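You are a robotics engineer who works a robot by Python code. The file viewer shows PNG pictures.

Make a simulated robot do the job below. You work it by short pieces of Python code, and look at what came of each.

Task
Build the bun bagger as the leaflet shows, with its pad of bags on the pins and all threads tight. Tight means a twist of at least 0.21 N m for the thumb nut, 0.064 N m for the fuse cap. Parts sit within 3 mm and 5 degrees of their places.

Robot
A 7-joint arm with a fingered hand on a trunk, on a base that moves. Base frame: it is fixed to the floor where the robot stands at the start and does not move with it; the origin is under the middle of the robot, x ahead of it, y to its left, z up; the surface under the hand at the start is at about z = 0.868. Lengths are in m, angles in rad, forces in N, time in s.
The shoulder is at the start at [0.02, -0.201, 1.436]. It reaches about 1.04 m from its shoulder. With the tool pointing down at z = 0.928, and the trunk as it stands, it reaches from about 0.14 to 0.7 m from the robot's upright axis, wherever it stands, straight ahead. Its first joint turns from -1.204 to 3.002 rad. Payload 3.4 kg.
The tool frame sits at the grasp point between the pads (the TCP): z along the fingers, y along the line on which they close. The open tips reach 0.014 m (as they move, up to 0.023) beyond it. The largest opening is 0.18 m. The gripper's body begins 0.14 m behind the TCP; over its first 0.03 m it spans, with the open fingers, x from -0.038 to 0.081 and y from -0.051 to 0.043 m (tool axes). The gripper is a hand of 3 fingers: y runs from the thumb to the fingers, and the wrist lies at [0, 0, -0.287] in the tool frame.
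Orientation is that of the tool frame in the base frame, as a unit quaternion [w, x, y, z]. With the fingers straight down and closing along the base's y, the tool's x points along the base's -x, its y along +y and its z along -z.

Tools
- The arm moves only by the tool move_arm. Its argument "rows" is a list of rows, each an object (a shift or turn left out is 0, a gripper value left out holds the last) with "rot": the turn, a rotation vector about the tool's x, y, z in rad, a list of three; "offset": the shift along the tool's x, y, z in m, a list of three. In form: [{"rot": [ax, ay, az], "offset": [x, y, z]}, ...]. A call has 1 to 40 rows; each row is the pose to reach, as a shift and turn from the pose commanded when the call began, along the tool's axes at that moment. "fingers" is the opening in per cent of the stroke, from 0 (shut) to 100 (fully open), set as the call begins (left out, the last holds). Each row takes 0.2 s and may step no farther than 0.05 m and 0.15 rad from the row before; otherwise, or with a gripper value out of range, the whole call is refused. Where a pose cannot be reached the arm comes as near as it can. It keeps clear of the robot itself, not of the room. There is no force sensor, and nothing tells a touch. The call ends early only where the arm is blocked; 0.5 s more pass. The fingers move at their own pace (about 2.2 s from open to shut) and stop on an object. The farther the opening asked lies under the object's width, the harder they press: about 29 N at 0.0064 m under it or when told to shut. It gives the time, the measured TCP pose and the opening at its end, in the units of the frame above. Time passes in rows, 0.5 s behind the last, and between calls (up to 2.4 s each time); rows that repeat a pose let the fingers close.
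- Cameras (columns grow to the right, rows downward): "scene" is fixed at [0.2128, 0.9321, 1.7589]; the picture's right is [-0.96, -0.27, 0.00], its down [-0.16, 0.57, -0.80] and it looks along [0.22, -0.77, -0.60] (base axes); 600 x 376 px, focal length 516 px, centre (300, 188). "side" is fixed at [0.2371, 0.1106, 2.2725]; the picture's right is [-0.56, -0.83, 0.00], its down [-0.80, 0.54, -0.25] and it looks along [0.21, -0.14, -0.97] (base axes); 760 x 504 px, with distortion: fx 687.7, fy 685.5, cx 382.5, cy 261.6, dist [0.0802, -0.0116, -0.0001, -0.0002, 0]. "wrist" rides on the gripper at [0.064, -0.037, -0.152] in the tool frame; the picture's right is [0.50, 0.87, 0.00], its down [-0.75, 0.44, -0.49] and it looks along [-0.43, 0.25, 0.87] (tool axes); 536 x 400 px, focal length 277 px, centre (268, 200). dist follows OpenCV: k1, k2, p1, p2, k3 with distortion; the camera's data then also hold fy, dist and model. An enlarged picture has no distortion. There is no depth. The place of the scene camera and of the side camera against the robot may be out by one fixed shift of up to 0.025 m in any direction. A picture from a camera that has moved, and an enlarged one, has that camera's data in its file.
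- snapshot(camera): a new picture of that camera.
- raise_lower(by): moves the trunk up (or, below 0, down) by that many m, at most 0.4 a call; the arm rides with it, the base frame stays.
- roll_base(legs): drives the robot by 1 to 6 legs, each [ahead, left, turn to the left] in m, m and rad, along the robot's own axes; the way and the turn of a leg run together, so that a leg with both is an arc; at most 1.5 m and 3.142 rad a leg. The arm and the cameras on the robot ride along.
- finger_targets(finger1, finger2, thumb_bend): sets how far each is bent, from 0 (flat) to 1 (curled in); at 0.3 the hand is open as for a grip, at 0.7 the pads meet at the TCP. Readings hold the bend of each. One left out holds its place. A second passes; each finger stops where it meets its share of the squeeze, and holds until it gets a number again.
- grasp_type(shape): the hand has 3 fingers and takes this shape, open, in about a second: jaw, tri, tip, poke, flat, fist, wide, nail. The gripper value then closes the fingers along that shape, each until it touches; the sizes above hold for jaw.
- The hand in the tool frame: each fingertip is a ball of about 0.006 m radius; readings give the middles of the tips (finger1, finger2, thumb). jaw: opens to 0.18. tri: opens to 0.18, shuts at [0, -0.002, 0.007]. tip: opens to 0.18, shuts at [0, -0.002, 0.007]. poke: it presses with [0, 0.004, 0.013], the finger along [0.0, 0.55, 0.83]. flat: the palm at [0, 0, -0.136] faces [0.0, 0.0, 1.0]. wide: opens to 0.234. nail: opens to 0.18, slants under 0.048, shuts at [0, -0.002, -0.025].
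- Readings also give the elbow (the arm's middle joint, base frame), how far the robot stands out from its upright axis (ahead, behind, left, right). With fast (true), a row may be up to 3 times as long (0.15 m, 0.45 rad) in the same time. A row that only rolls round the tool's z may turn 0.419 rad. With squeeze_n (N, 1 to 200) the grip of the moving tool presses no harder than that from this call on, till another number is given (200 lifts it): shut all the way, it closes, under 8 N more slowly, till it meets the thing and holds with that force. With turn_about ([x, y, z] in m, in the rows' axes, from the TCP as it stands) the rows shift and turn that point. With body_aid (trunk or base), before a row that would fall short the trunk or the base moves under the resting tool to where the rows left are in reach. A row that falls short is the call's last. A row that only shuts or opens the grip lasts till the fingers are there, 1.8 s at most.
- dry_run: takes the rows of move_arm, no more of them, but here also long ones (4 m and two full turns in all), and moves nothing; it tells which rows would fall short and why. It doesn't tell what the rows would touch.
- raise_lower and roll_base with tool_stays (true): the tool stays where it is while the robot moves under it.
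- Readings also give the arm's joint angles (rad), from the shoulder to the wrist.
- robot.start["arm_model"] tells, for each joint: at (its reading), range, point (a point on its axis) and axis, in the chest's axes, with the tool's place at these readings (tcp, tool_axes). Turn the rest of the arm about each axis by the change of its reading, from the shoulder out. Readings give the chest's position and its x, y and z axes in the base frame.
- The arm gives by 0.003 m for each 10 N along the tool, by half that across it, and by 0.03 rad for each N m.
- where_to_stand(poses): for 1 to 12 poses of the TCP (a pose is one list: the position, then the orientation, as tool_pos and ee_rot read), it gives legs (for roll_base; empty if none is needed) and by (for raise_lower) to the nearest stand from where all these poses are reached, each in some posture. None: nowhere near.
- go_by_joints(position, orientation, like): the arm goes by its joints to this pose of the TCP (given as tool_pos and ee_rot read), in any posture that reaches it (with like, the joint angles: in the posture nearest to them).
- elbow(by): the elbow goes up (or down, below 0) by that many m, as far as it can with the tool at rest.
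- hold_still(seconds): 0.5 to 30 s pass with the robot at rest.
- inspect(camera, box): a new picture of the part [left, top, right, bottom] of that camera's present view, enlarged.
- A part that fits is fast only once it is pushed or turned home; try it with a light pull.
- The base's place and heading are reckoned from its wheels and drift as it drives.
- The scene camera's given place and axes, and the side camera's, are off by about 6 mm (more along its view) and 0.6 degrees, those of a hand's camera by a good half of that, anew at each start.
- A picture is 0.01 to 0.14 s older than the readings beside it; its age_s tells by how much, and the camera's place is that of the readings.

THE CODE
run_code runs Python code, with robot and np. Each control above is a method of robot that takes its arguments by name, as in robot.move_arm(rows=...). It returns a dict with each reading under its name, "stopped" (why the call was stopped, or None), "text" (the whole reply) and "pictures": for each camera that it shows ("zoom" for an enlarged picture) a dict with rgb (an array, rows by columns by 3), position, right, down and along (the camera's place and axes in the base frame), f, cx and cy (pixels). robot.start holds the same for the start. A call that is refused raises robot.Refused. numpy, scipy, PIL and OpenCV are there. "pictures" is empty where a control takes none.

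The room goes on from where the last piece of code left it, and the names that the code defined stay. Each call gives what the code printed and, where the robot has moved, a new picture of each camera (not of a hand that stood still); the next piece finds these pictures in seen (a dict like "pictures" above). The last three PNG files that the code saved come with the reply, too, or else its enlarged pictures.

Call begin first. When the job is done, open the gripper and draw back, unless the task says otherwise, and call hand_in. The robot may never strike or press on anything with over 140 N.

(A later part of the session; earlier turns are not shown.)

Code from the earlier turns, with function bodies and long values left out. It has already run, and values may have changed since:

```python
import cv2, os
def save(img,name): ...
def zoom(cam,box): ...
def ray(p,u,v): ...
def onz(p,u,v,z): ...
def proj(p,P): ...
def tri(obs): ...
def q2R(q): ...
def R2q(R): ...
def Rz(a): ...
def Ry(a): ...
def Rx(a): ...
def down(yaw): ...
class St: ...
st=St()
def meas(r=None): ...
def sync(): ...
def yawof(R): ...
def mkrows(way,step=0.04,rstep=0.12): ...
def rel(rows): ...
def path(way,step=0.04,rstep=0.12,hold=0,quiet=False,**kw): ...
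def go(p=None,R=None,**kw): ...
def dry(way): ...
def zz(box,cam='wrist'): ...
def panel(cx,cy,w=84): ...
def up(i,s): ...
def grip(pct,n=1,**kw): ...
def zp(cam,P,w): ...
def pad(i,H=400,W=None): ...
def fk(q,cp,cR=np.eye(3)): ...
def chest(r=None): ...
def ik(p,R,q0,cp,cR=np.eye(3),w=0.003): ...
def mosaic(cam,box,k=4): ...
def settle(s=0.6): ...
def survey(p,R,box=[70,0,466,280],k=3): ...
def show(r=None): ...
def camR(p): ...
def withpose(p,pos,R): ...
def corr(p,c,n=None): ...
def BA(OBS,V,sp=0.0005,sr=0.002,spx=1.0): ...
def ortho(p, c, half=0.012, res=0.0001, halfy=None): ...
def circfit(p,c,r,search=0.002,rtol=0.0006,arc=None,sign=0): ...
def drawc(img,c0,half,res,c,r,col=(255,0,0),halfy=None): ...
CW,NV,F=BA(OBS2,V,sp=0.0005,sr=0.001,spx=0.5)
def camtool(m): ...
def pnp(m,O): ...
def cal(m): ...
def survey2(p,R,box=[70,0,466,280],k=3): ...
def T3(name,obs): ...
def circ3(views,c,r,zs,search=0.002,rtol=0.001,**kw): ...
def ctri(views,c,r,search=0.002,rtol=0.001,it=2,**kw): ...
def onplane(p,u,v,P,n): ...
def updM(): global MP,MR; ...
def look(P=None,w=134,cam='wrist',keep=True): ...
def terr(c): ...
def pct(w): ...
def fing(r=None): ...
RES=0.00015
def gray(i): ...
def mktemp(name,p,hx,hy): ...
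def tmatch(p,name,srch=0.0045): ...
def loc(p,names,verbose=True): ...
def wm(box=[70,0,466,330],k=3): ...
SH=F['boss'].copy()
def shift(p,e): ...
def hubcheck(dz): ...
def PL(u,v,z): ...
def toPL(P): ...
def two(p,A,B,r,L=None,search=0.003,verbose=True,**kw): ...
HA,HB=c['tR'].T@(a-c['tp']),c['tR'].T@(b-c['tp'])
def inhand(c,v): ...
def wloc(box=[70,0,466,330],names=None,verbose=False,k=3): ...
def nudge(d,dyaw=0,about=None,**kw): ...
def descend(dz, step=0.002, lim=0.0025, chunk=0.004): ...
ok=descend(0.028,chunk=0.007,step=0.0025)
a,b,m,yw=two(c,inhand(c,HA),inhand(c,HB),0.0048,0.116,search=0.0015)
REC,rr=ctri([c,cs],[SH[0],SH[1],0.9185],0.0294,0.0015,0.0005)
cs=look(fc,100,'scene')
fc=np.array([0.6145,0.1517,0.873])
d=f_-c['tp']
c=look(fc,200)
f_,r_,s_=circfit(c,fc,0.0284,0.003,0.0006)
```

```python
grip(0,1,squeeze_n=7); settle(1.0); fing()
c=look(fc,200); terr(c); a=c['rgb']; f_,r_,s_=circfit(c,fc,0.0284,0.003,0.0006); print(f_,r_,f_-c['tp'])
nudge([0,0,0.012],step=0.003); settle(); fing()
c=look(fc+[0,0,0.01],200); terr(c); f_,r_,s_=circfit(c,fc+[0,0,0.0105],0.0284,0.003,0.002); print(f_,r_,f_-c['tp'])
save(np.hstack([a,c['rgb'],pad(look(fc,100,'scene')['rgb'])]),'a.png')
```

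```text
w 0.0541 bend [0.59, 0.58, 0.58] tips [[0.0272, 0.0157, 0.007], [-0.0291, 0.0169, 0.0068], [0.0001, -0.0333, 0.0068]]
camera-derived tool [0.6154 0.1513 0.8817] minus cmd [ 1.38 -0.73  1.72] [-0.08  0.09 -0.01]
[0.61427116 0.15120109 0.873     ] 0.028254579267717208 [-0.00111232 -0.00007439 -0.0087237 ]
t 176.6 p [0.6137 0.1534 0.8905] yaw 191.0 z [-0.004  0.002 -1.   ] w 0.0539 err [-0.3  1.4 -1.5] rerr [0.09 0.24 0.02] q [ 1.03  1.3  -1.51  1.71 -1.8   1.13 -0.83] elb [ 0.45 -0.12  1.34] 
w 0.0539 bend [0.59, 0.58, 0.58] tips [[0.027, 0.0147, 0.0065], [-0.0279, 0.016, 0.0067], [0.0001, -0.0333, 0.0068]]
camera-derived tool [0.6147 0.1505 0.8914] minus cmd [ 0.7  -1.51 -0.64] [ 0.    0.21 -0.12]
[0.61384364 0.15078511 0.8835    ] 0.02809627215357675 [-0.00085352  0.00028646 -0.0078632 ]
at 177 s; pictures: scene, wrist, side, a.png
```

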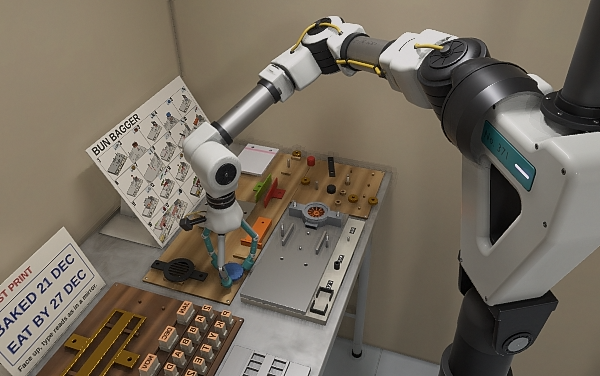

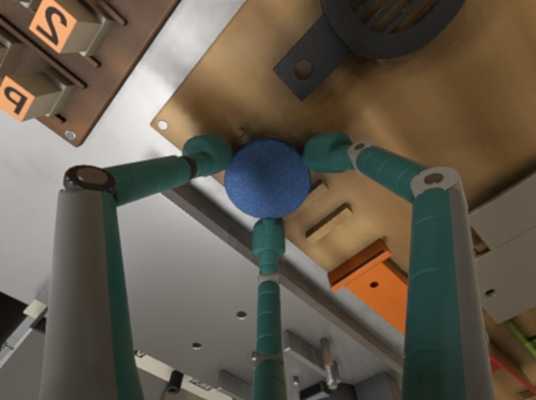

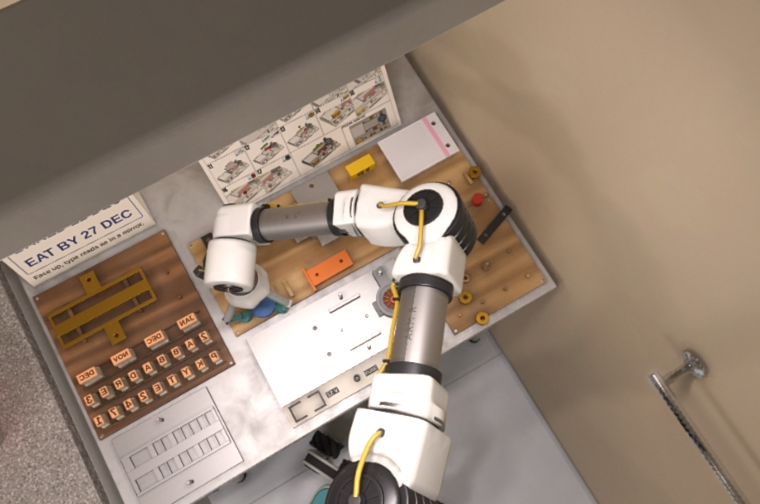

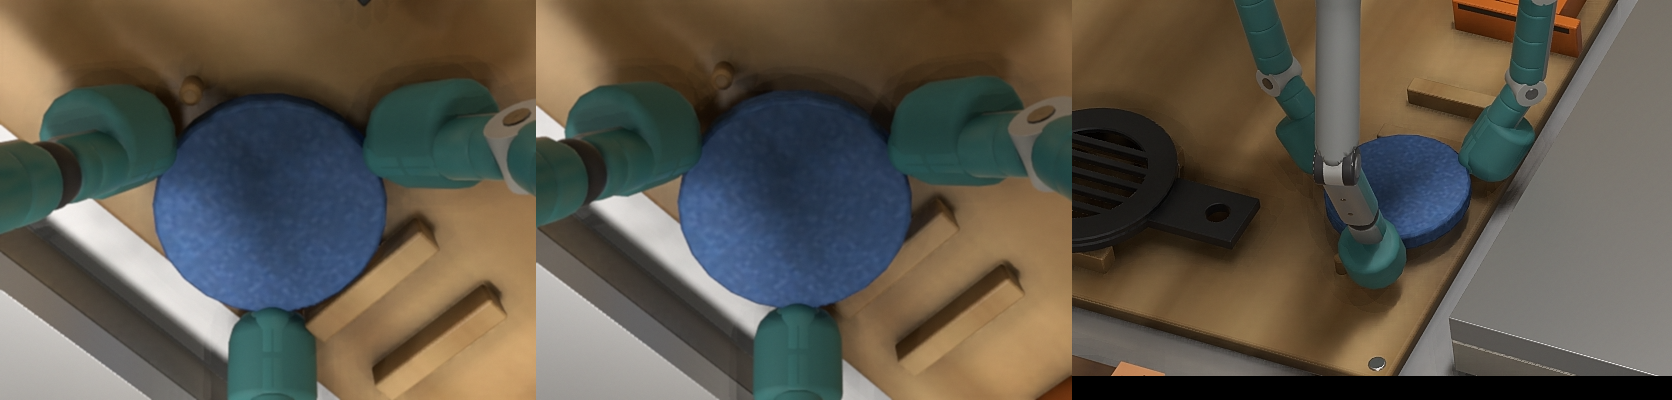

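```python
FO=c['tR'].T@np.array([-0.0011,-0.00005,-0.0087])
go([st.p[0],st.p[1],0.93],step=0.01,quiet=True)
c=look(st.p,200); f_,r_,s_=circfit(c,inhand(c,FO),0.0284,0.002,0.002); print(r_,c['tR'].T@(f_-c['tp']),FO); fing()
go([st.p[0],st.p[1],0.965],step=0.012,quiet=True)
Rp=down(115.4); off=Rp@FO
go([REC[0]-off[0]-0.0006,REC[1]-off[1]+0.0007,0.965],Rp,step=0.02,rstep=0.1,quiet=True)
go([st.p[0],st.p[1],0.9375],step=0.006); settle()
c=wloc(); cs=look(SH+[0,0,0.03],100,'scene'); f_,r_,s_=circfit(c,inhand(c,FO),0.0284,0.002,0.002); print(r_,f_,(REC-f_)*1000)
f2,_=ctri([c,cs],f_,0.0283,0.001,0.0005); print((REC-f2)*1000)
save(np.hstack([pad(c['rgb'],800),pad(cs['rgb'],800)]),'a.png')
```

```text
0.02858955427042239 [-0.00044475 -0.00048995  0.00870129] [-0.00105899 -0.00015251  0.00870389]
w 0.0539 bend [0.59, 0.58, 0.58] tips [[0.0265, 0.0154, 0.0071], [-0.029, 0.0161, 0.0068], [-0.0005, -0.0325, 0.0071]]
t 185.5 p [ 0.4666 -0.0719  0.9372] yaw 115.5 z [ 0. -0. -1.] w 0.054 err [-0.6 -0.1 -0.3] rerr [ 0.   -0.    0.08] q [ 1.01  1.97 -1.76  2.   -1.68  0.84  0.08] elb [ 0.25 -0.22  1.47] 
e [-1.09 -1.13] true tool - cmd [ 0.75  0.52 -0.4 ] [-0.12 -0.07  0.17]
0.028371840240996447 [ 0.46870986 -0.07090029  0.92839147] [ -1.27224874  -0.59068717 -10.34306826]
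[ 0.4686 -0.071   0.9286] r [28.34, 28.34] [[0.7, 0.4], [-0.4, 0.1]]
[ -1.18423965  -0.48580894 -10.5386041 ]
at 186 s; pictures: scene, wrist, side, a.png
```

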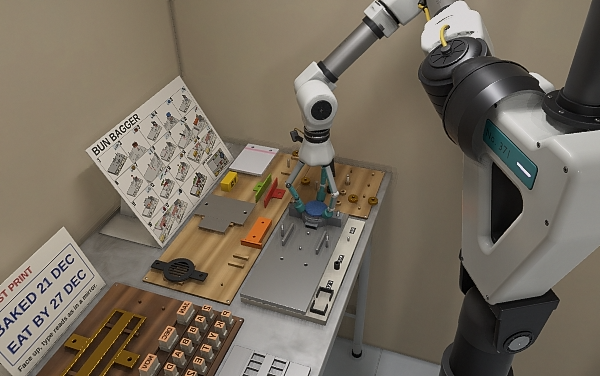

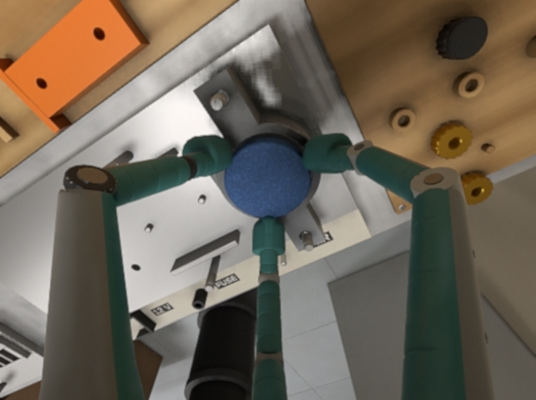

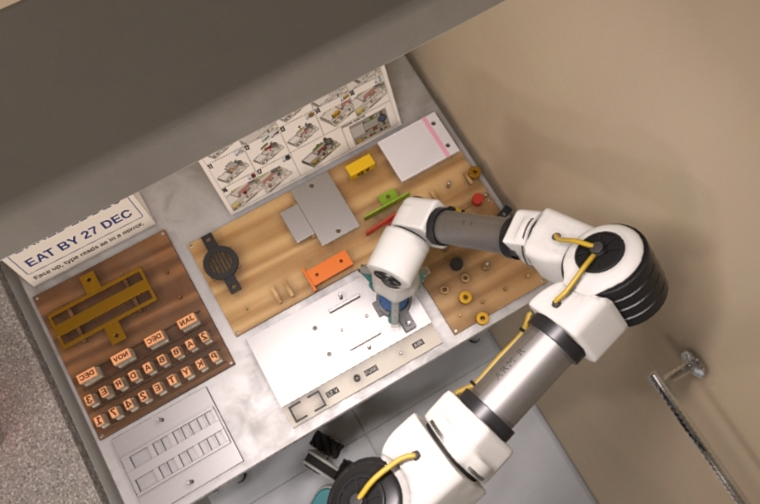

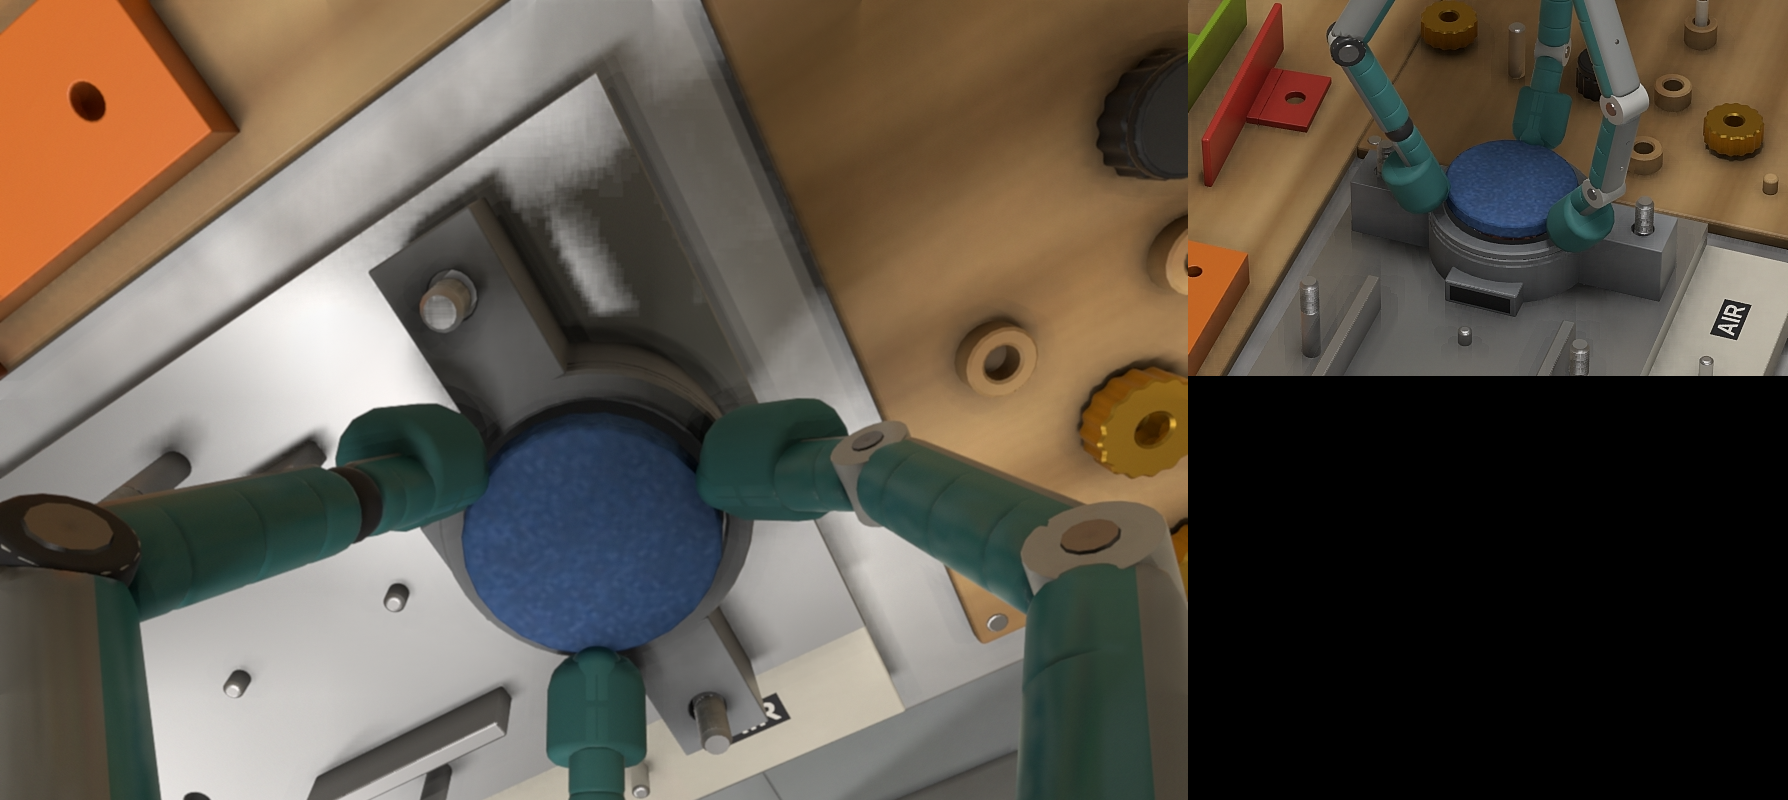

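```python
nudge([-0.0011,-0.0001,-0.0032],step=0.002,quiet=True); settle()
for it in range(4):
    c=wloc([130,90,400,290]); f_,r_,s_=circfit(c,inhand(c,FO),0.0284,0.002,0.002); need=REC-f_; print(r_,f_,need*1000); need[2]=0
    if np.linalg.norm(need)<0.0006: break
    nudge(need*0.6,quiet=True); settle(0.5)
nudge([0,0,-0.0022],step=0.001,quiet=True); settle()
c=wloc([130,90,400,290]); f_,r_,s_=circfit(c,inhand(c,FO),0.0284,0.002,0.002); need=REC-f_; print(r_,f_,need*1000)
save(np.hstack([pad(c['rgb'],600),pad(look(SH+[0,0,0.03],100,'scene')['rgb'],600)]),'a.png')
```

```text
e [-0.39 -0.05] true tool - cmd [ 0.62  0.54 -0.72] [-0.02 -0.06  0.06]
0.02836917107882159 [ 0.46747779 -0.07087649  0.92487618] [-0.04018644 -0.61448955 -6.82777313]
e [-0.37 -0.04] true tool - cmd [ 0.64  0.8  -0.73] [-0.02 -0.07  0.05]
0.028375389033975382 [ 0.46748762 -0.07097796  0.92486883] [-0.05001556 -0.51302378 -6.82042336]
e [ 0.19 -0.32] true tool - cmd [1.05 0.01 1.21] [0.09 0.08 0.12]
0.028358434672161467 [ 0.46799622 -0.07156972  0.92461071] [-0.55861214  0.07873995 -6.56230873]
at 189 s; pictures: scene, wrist, side, a.png
```

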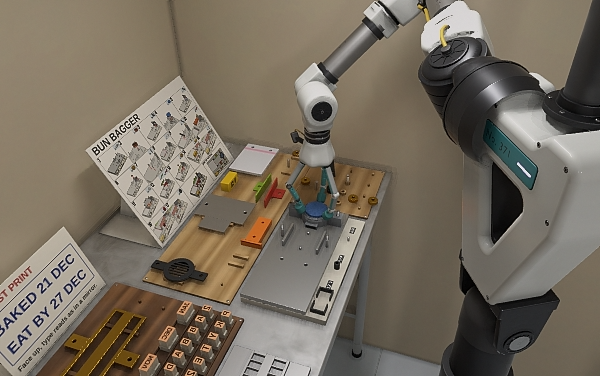

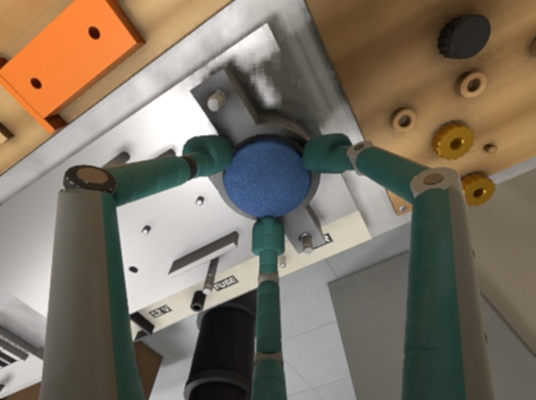

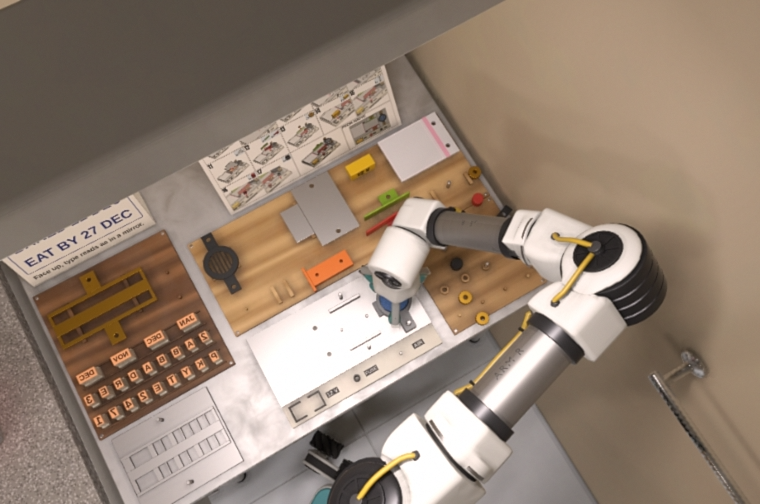

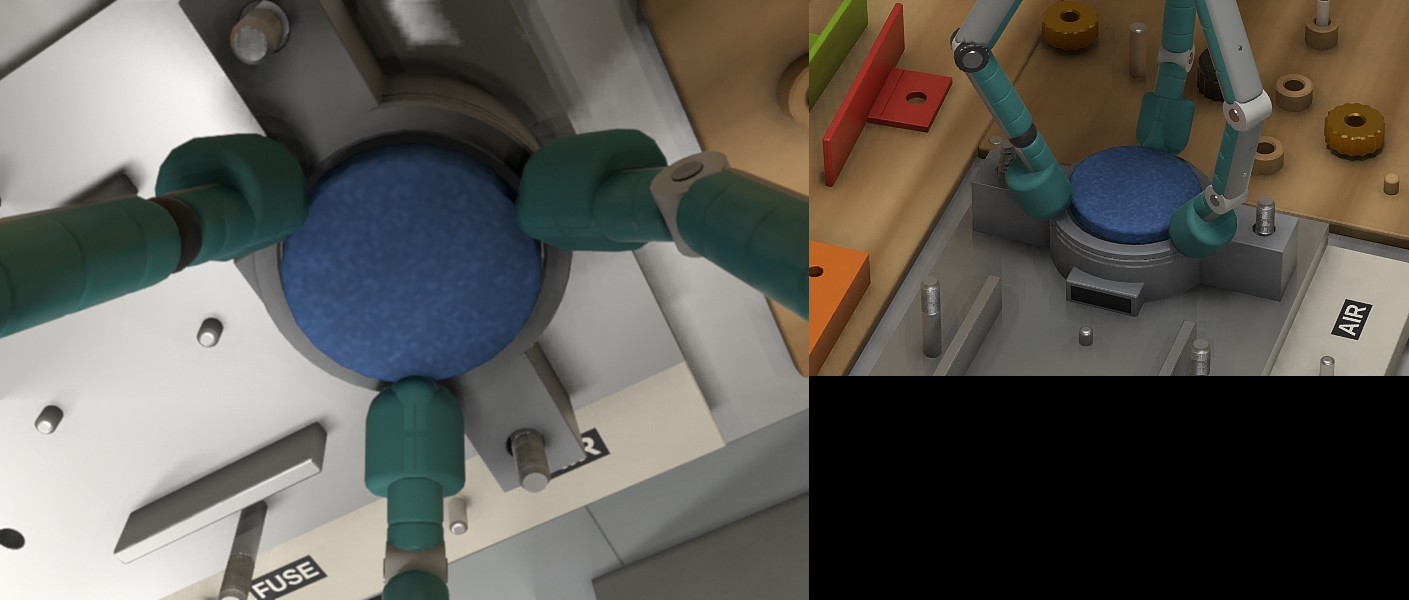

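```python
grip(pct(0.063),3); settle(0.5)
nudge([0,0,0.03],step=0.008); settle()
c=wloc([110,40,430,290]); cs=look(SH+[0,0,0.03],100,'scene')
f2,_=ctri([c,cs],[REC[0],REC[1],0.920],0.0283,0.0015,0.0004); print((REC-f2)*1000)
save(np.hstack([pad(c['rgb'],760),pad(cs['rgb'],760)]),'a.png')
```

```text
t 192.9 p [ 0.4661 -0.072   0.9608] yaw 115.5 z [ 0.003 -0.002 -1.   ] w 0.0638 err [ 0.1  0.3 -1.3] rerr [-0.12 -0.19  0.08] q [ 1.    2.02 -1.7   2.03 -1.65  0.88  0.05] elb [ 0.24 -0.22  1.48] 
e [-0.22 -0.32] true tool - cmd [ 1.08 -0.14 -0.78] [-0.04 -0.1   0.2 ]
[ 0.4678 -0.0707  0.9221] r [28.2, 28.62] [[0.5, 0.3], [-0.3, 0.1]]
[-0.38099799 -0.77417379 -4.04443225]
at 193 s; pictures: scene, wrist, side, a.png
```

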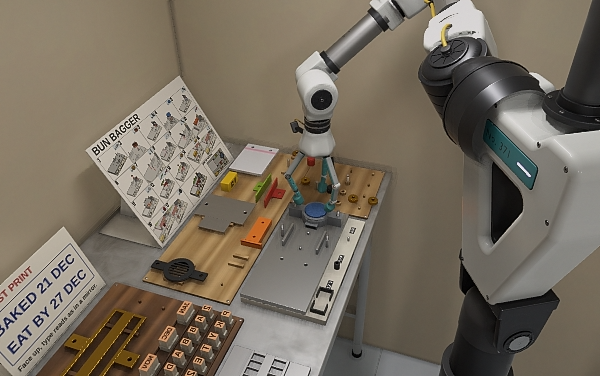

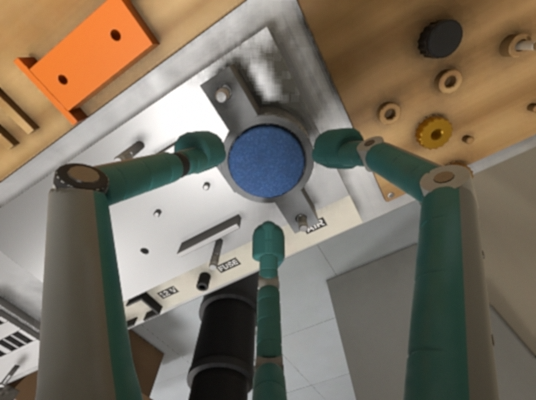

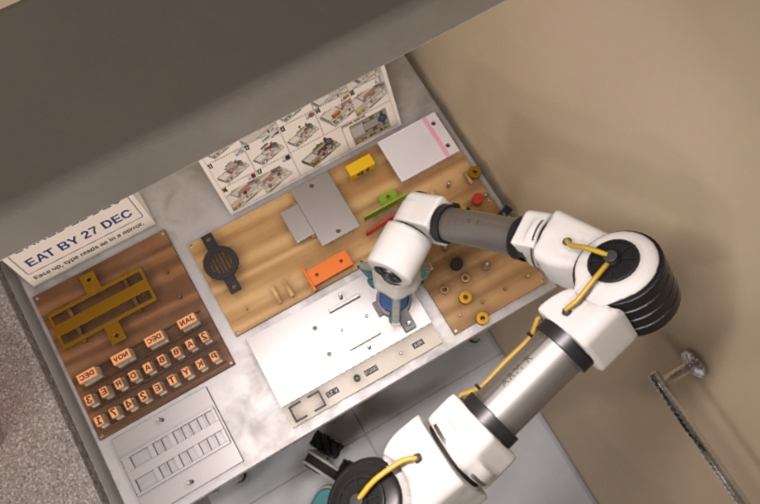

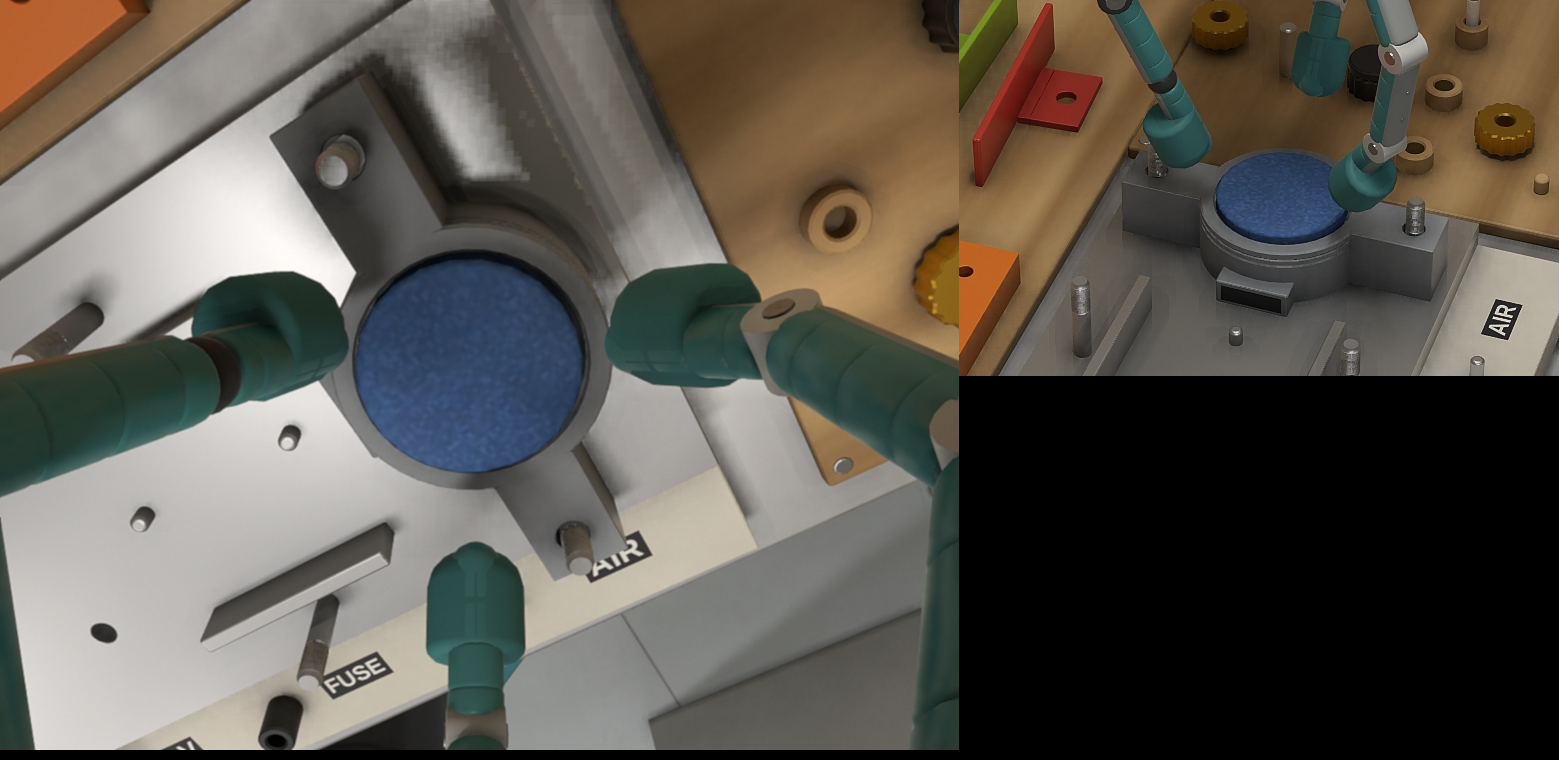

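```python
cA=look(f2,110); cA=shift(cA,c['e'])
go(st.p+[0,0,0.005],down(265)); settle()
c2=wloc([70,0,466,290],verbose=True); cB=shift(look(f2,110),c2['e'])
def hp(i):
    g=cv2.cvtColor(np.ascontiguousarray(i),cv2.COLOR_RGB2GRAY).astype(np.float32); return cv2.GaussianBlur(g,(0,0),1.5)-cv2.GaussianBlur(g,(0,0),8)
def stereo(pa,pb,P,half=0.006,srch=0.005):
    A=hp(ortho(pa,P,half,RES)); B=hp(ortho(pb,P,half+srch,RES)); m=cv2.matchTemplate(B,A,cv2.TM_CCOEFF_NORMED); i,j=np.unravel_index(np.argmax(m),m.shape)
    Q=P-np.array([(i-(m.shape[0]-1)/2)*RES,(j-(m.shape[1]-1)/2)*RES,0]); X,res=tri([(pa,*proj(pa,P)[0]),(pb,*proj(pb,Q)[0])]); return X,m.max()
for d in [(0,0),(0.018,0),(-0.018,0),(0,0.018),(0,-0.018)]:
    X,s=stereo(cA,cB,f2+[d[0],d[1],0]); print(d,np.round(X,4),round(float(s),2))
ctri([c,c2],REC,0.0294,0.0008,0.0003); ctri([c,c2],f2,0.0283,0.0008,0.0003)
save(np.hstack([cA['rgb'],cB['rgb'],pad(look(f2,100,'scene')['rgb'])]),'a.png')
```

```text
t 198.3 p [ 0.466  -0.0717  0.9669] yaw 265.1 z [-0.001  0.001 -1.   ] w 0.0638 err [-0.   0.6 -0.2] rerr [0.08 0.08 0.06] q [ 0.93  2.03 -1.65  2.04 -1.62  0.87 -2.57] elb [ 0.24 -0.22  1.49] 
   AIR [ 0.97 -0.41] s 0.99 
   s4 [ 1.15 -0.8 ] s 1.92 bad
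   s1 [ 0.39 -0.69] s 1.44 bad
   peg2 [ 0.77 -0.75] s 2.54 
   air [ 1.07 -0.8 ] s 2.37 
   scC [-0.05  0.26] s 1.25 
   scD [ 1.19 -0.31] s 1.37 
   d2 [1.3  2.54] s 0.76 bad
e [ 0.97 -0.41] true tool - cmd [ 0.99 -0.21 -1.4 ] [0.19 0.07 0.03]
(0, 0) [ 0.4678 -0.0709  0.9224] 0.95
(0.018, 0) [ 0.4858 -0.0709  0.9224] 0.97
(-0.018, 0) [ 0.4499 -0.0709  0.9225] 0.96
(0, 0.018) [ 0.4679 -0.0529  0.9225] 0.97
(0, -0.018) [ 0.4678 -0.0889  0.9224] 0.95
[ 0.467  -0.0711  0.9178] r [29.81, 29.81] [[1.7, 0.5], [1.7, -0.5]]
[ 0.4678 -0.0707  0.9218] r [28.25, 28.23] [[0.5, 0.1], [0.5, -0.1]]
at 199 s; pictures: scene, wrist, side, a.png
```

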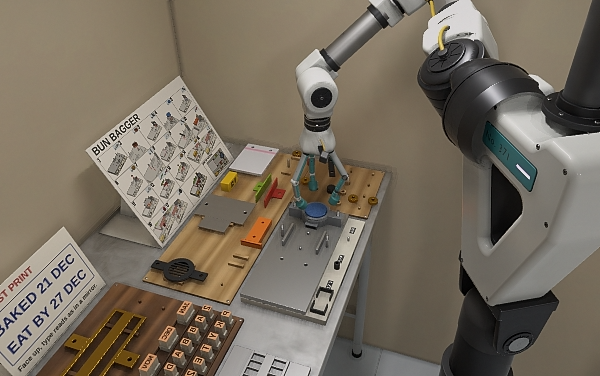

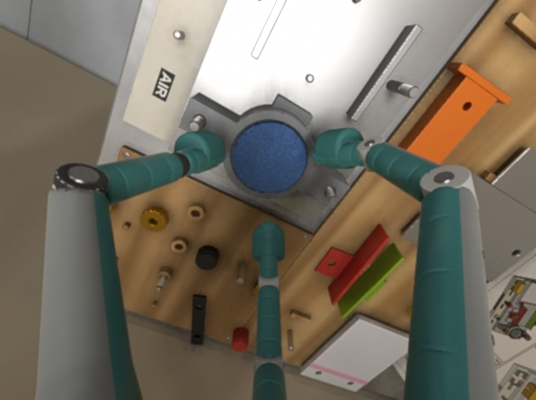

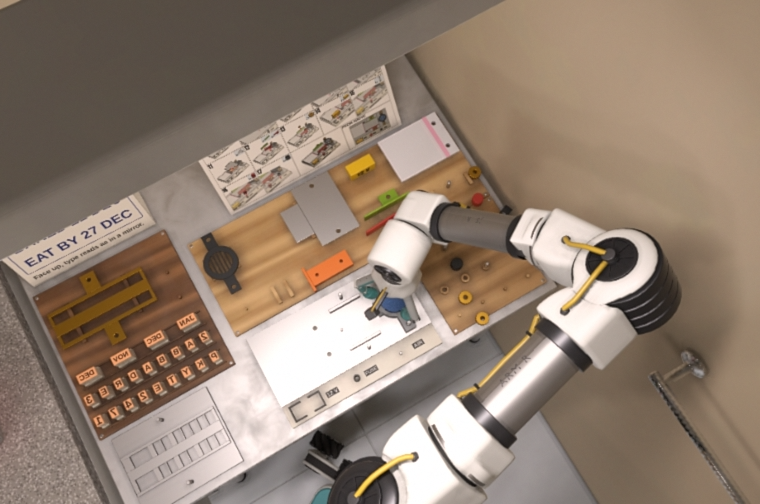

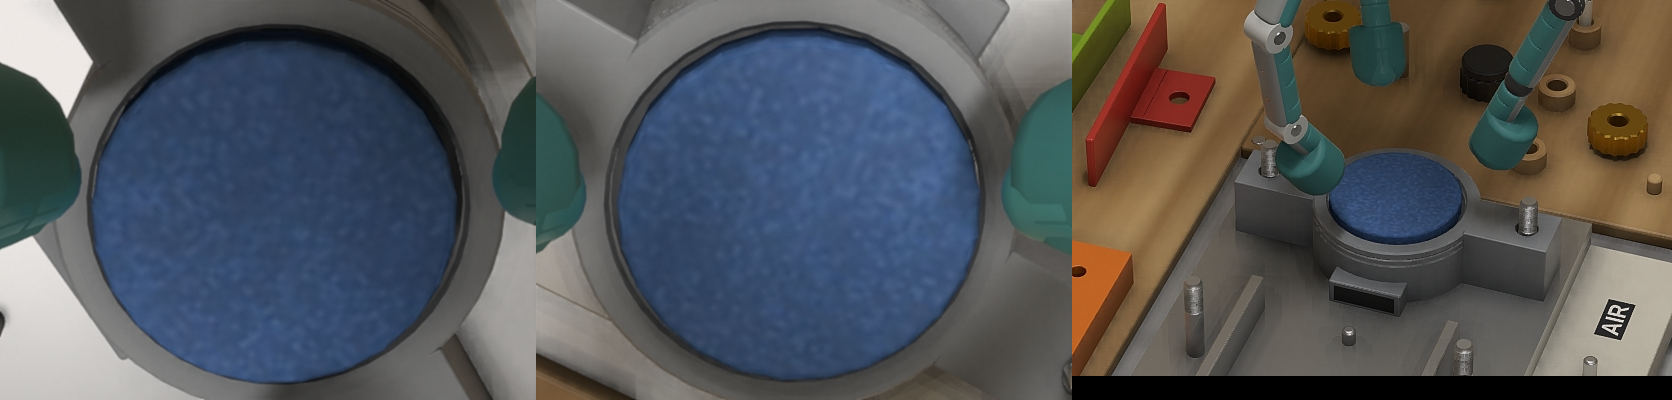

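```python
gc=(F['grN']+F['grF'])/2
go([0.55,0.03,0.98],down(190),quiet=True,fingers=pct(0.083))
go([gc[0],gc[1],0.96],down(116.1),quiet=True)
go([gc[0],gc[1],0.915],step=0.015); settle()
c=wm([110,20,430,290]); terr(c); cs=look(gc,100,'scene')
a,b,m,yw=two(c,[*F['grF'][:2],0.880],[*F['grN'][:2],0.880],0.0048,0.116)
ctri([c,cs],b,0.0048,0.002,0.0005); ctri([c,cs],[gc[0],gc[1],0.885],0.0355,0.002,0.0006); ctri([c,cs],[gc[0],gc[1],0.885],0.0245,0.002,0.0006)
save(np.hstack([pad(c['rgb'],820),pad(cs['rgb'],820)]),'a.png')
save(np.hstack([ortho(p,np.array([gc[0],gc[1],0.880]),0.075,0.0002,0.05) for p in (c,cs)]),'b.png')
```

```text
t 206.1 p [0.7354 0.1756 0.9149] yaw 116.0 z [ 0.004 -0.    -1.   ] w 0.0822 err [ 0.6 -1.5 -0.1] rerr [-0.02 -0.26 -0.11] q [ 1.11  1.11 -1.43  1.32 -1.71  1.25  0.24] elb [ 0.49 -0.06  1.32] 
camera-derived tool [0.7349 0.1761 0.9143] minus cmd [ 0.17 -1.04 -0.74] [ 0.2  -0.04  0.03]
holes [0.7912 0.1737 0.8801] [0.6755 0.1817 0.8801] r 4.80 4.93 s 1.18 2.00 len 0.1161 yaw -3.97 mid [0.7334 0.1777 0.8801]
[0.6761 0.1815 0.881 ] r [4.9, 4.84] [[-0.1, -0.0], [0.0, -0.0]]
[0.7335 0.1777 0.8839] r [35.52, 35.93] [[-0.6, -0.2], [0.4, -0.1]]
[0.7334 0.1777 0.8839] r [24.24, 23.91] [[-0.4, -0.1], [0.2, -0.1]]
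at 207 s; pictures: scene, wrist, side, a.png, b.png
```

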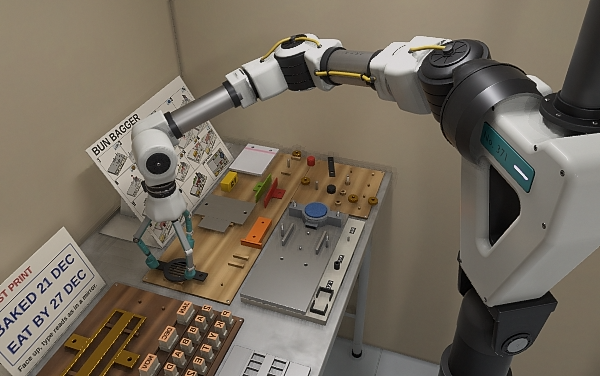

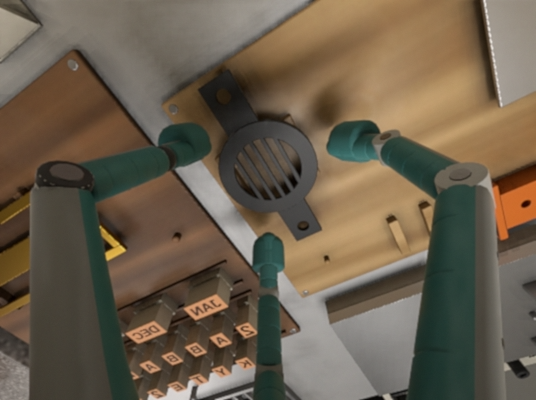

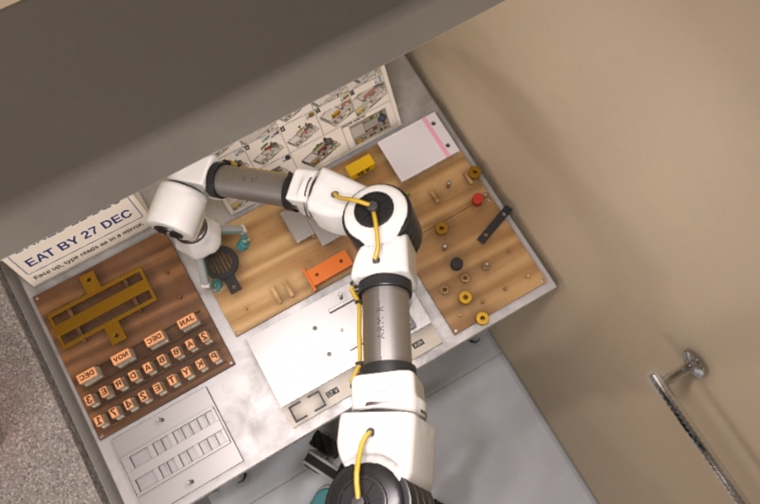

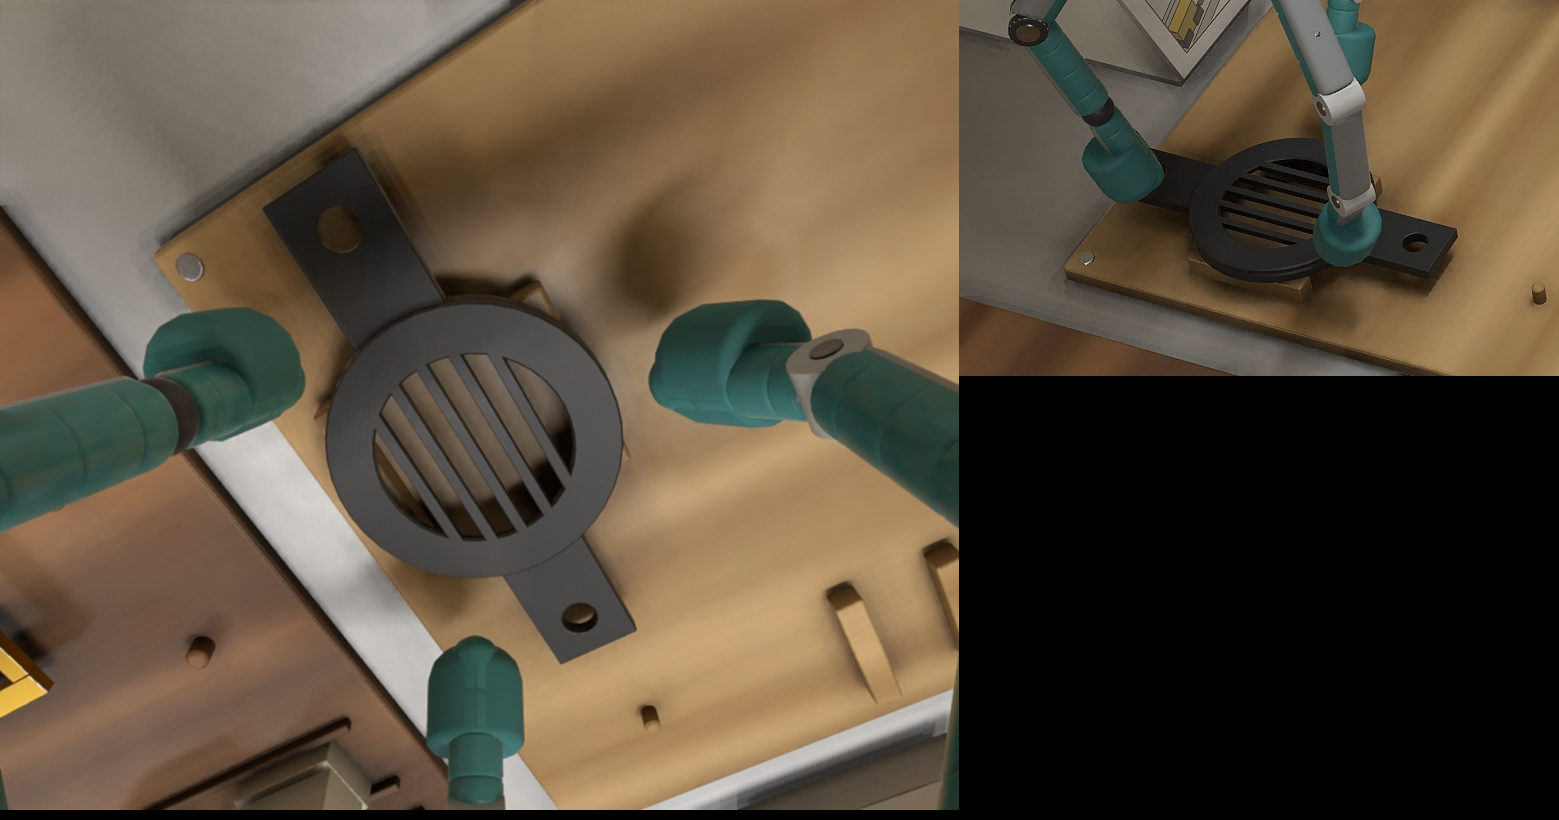

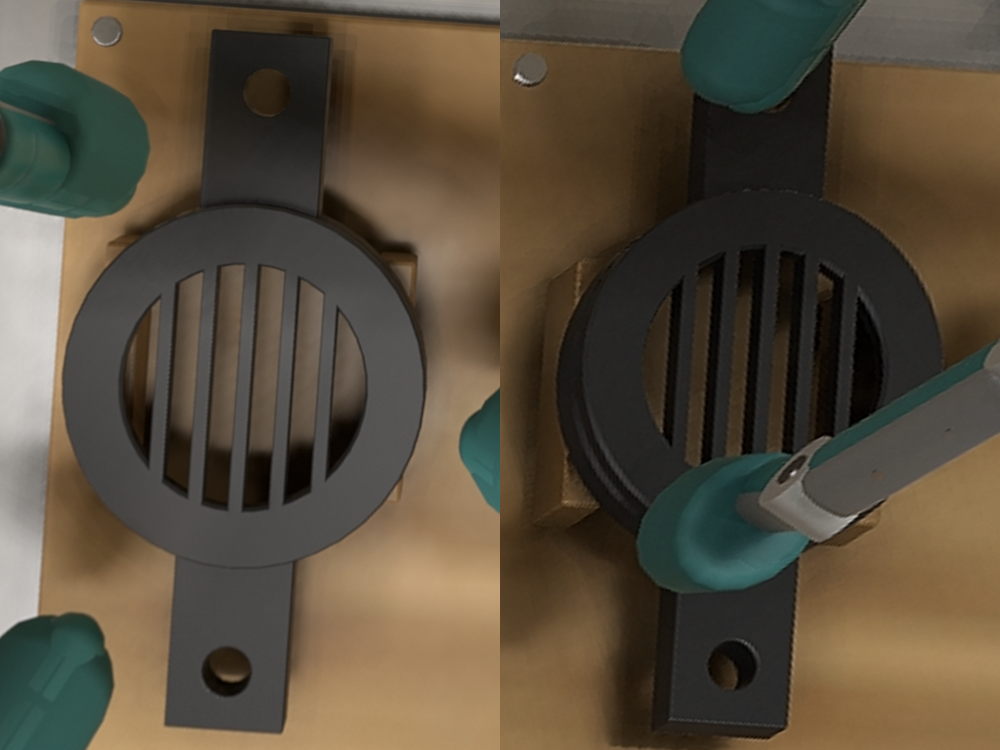

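```python
t=st.p+(m-c['tp']); t[2]=0.8877
go([t[0],t[1],0.90],down(120+yw),step=0.01,quiet=True); go(t,step=0.005); settle()
grip(0,1,squeeze_n=10); settle(0.8); fing()
c=wm([110,20,430,290]); terr(c); a,b,m,yw=two(c,a,b,0.0048,0.116); print(m-c['tp'])
go(st.p+[0,0,0.025],step=0.005); settle(); fing()
c=wm([110,20,430,290]); terr(c); a,b,m,yw=two(c,a+[0,0,0.025],b+[0,0,0.025],0.0048,0.116); print(m-c['tp'])
HA,HB=c['tR'].T@(a-c['tp']),c['tR'].T@(b-c['tp'])
save(np.hstack([pad(c['rgb'],820),pad(look(st.p,130,'scene')['rgb'],820)]),'a.png')
```

```text
t 208.7 p [0.7326 0.1788 0.8879] yaw 116.1 z [ 0.003  0.001 -1.   ] w 0.0822 err [-0.6  0.   0.2] rerr [ 0.04 -0.16  0.12] q [ 1.07  1.08 -1.44  1.29 -1.72  1.2   0.23] elb [ 0.49 -0.06  1.31] 
w 0.0664 bend [0.55, 0.55, 0.55] tips [[0.035, 0.0199, 0.0072], [-0.0339, 0.0197, 0.0076], [0.0002, -0.0381, 0.0064]]
camera-derived tool [0.7336 0.177  0.8875] minus cmd [ 0.39 -1.72 -0.23] [-0.04 -0.24  0.05]
holes [0.7904 0.1718 0.8806] [0.6747 0.1807 0.8806] r 4.90 4.90 s 1.25 1.88 len 0.1164 yaw -4.40 mid [0.7326 0.1762 0.8806]
[-0.00102997 -0.00079729 -0.00689254]
t 212.7 p [0.7332 0.178  0.9115] yaw 116.1 z [ 0.003  0.001 -1.   ] w 0.0663 err [-0.  -0.8 -1.2] rerr [ 0.04 -0.16  0.12] q [ 1.1   1.1  -1.42  1.33 -1.72  1.25  0.24] elb [ 0.49 -0.06  1.32] 
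w 0.0663 bend [0.55, 0.55, 0.55] tips [[0.0349, 0.0208, 0.0067], [-0.0339, 0.0197, 0.0076], [0.0002, -0.0381, 0.0064]]
camera-derived tool [0.7322 0.1765 0.9113] minus cmd [-0.99 -2.26 -1.41] [ 0.06 -0.2   0.15]
holes [0.7885 0.1709 0.904 ] [0.6729 0.1807 0.904 ] r 4.77 4.91 s 1.49 2.01 len 0.1149 yaw -4.87 mid [0.7307 0.1758 0.904 ]
[-0.00151692 -0.00071332 -0.00729334]
at 213 s; pictures: scene, wrist, side, a.png
```

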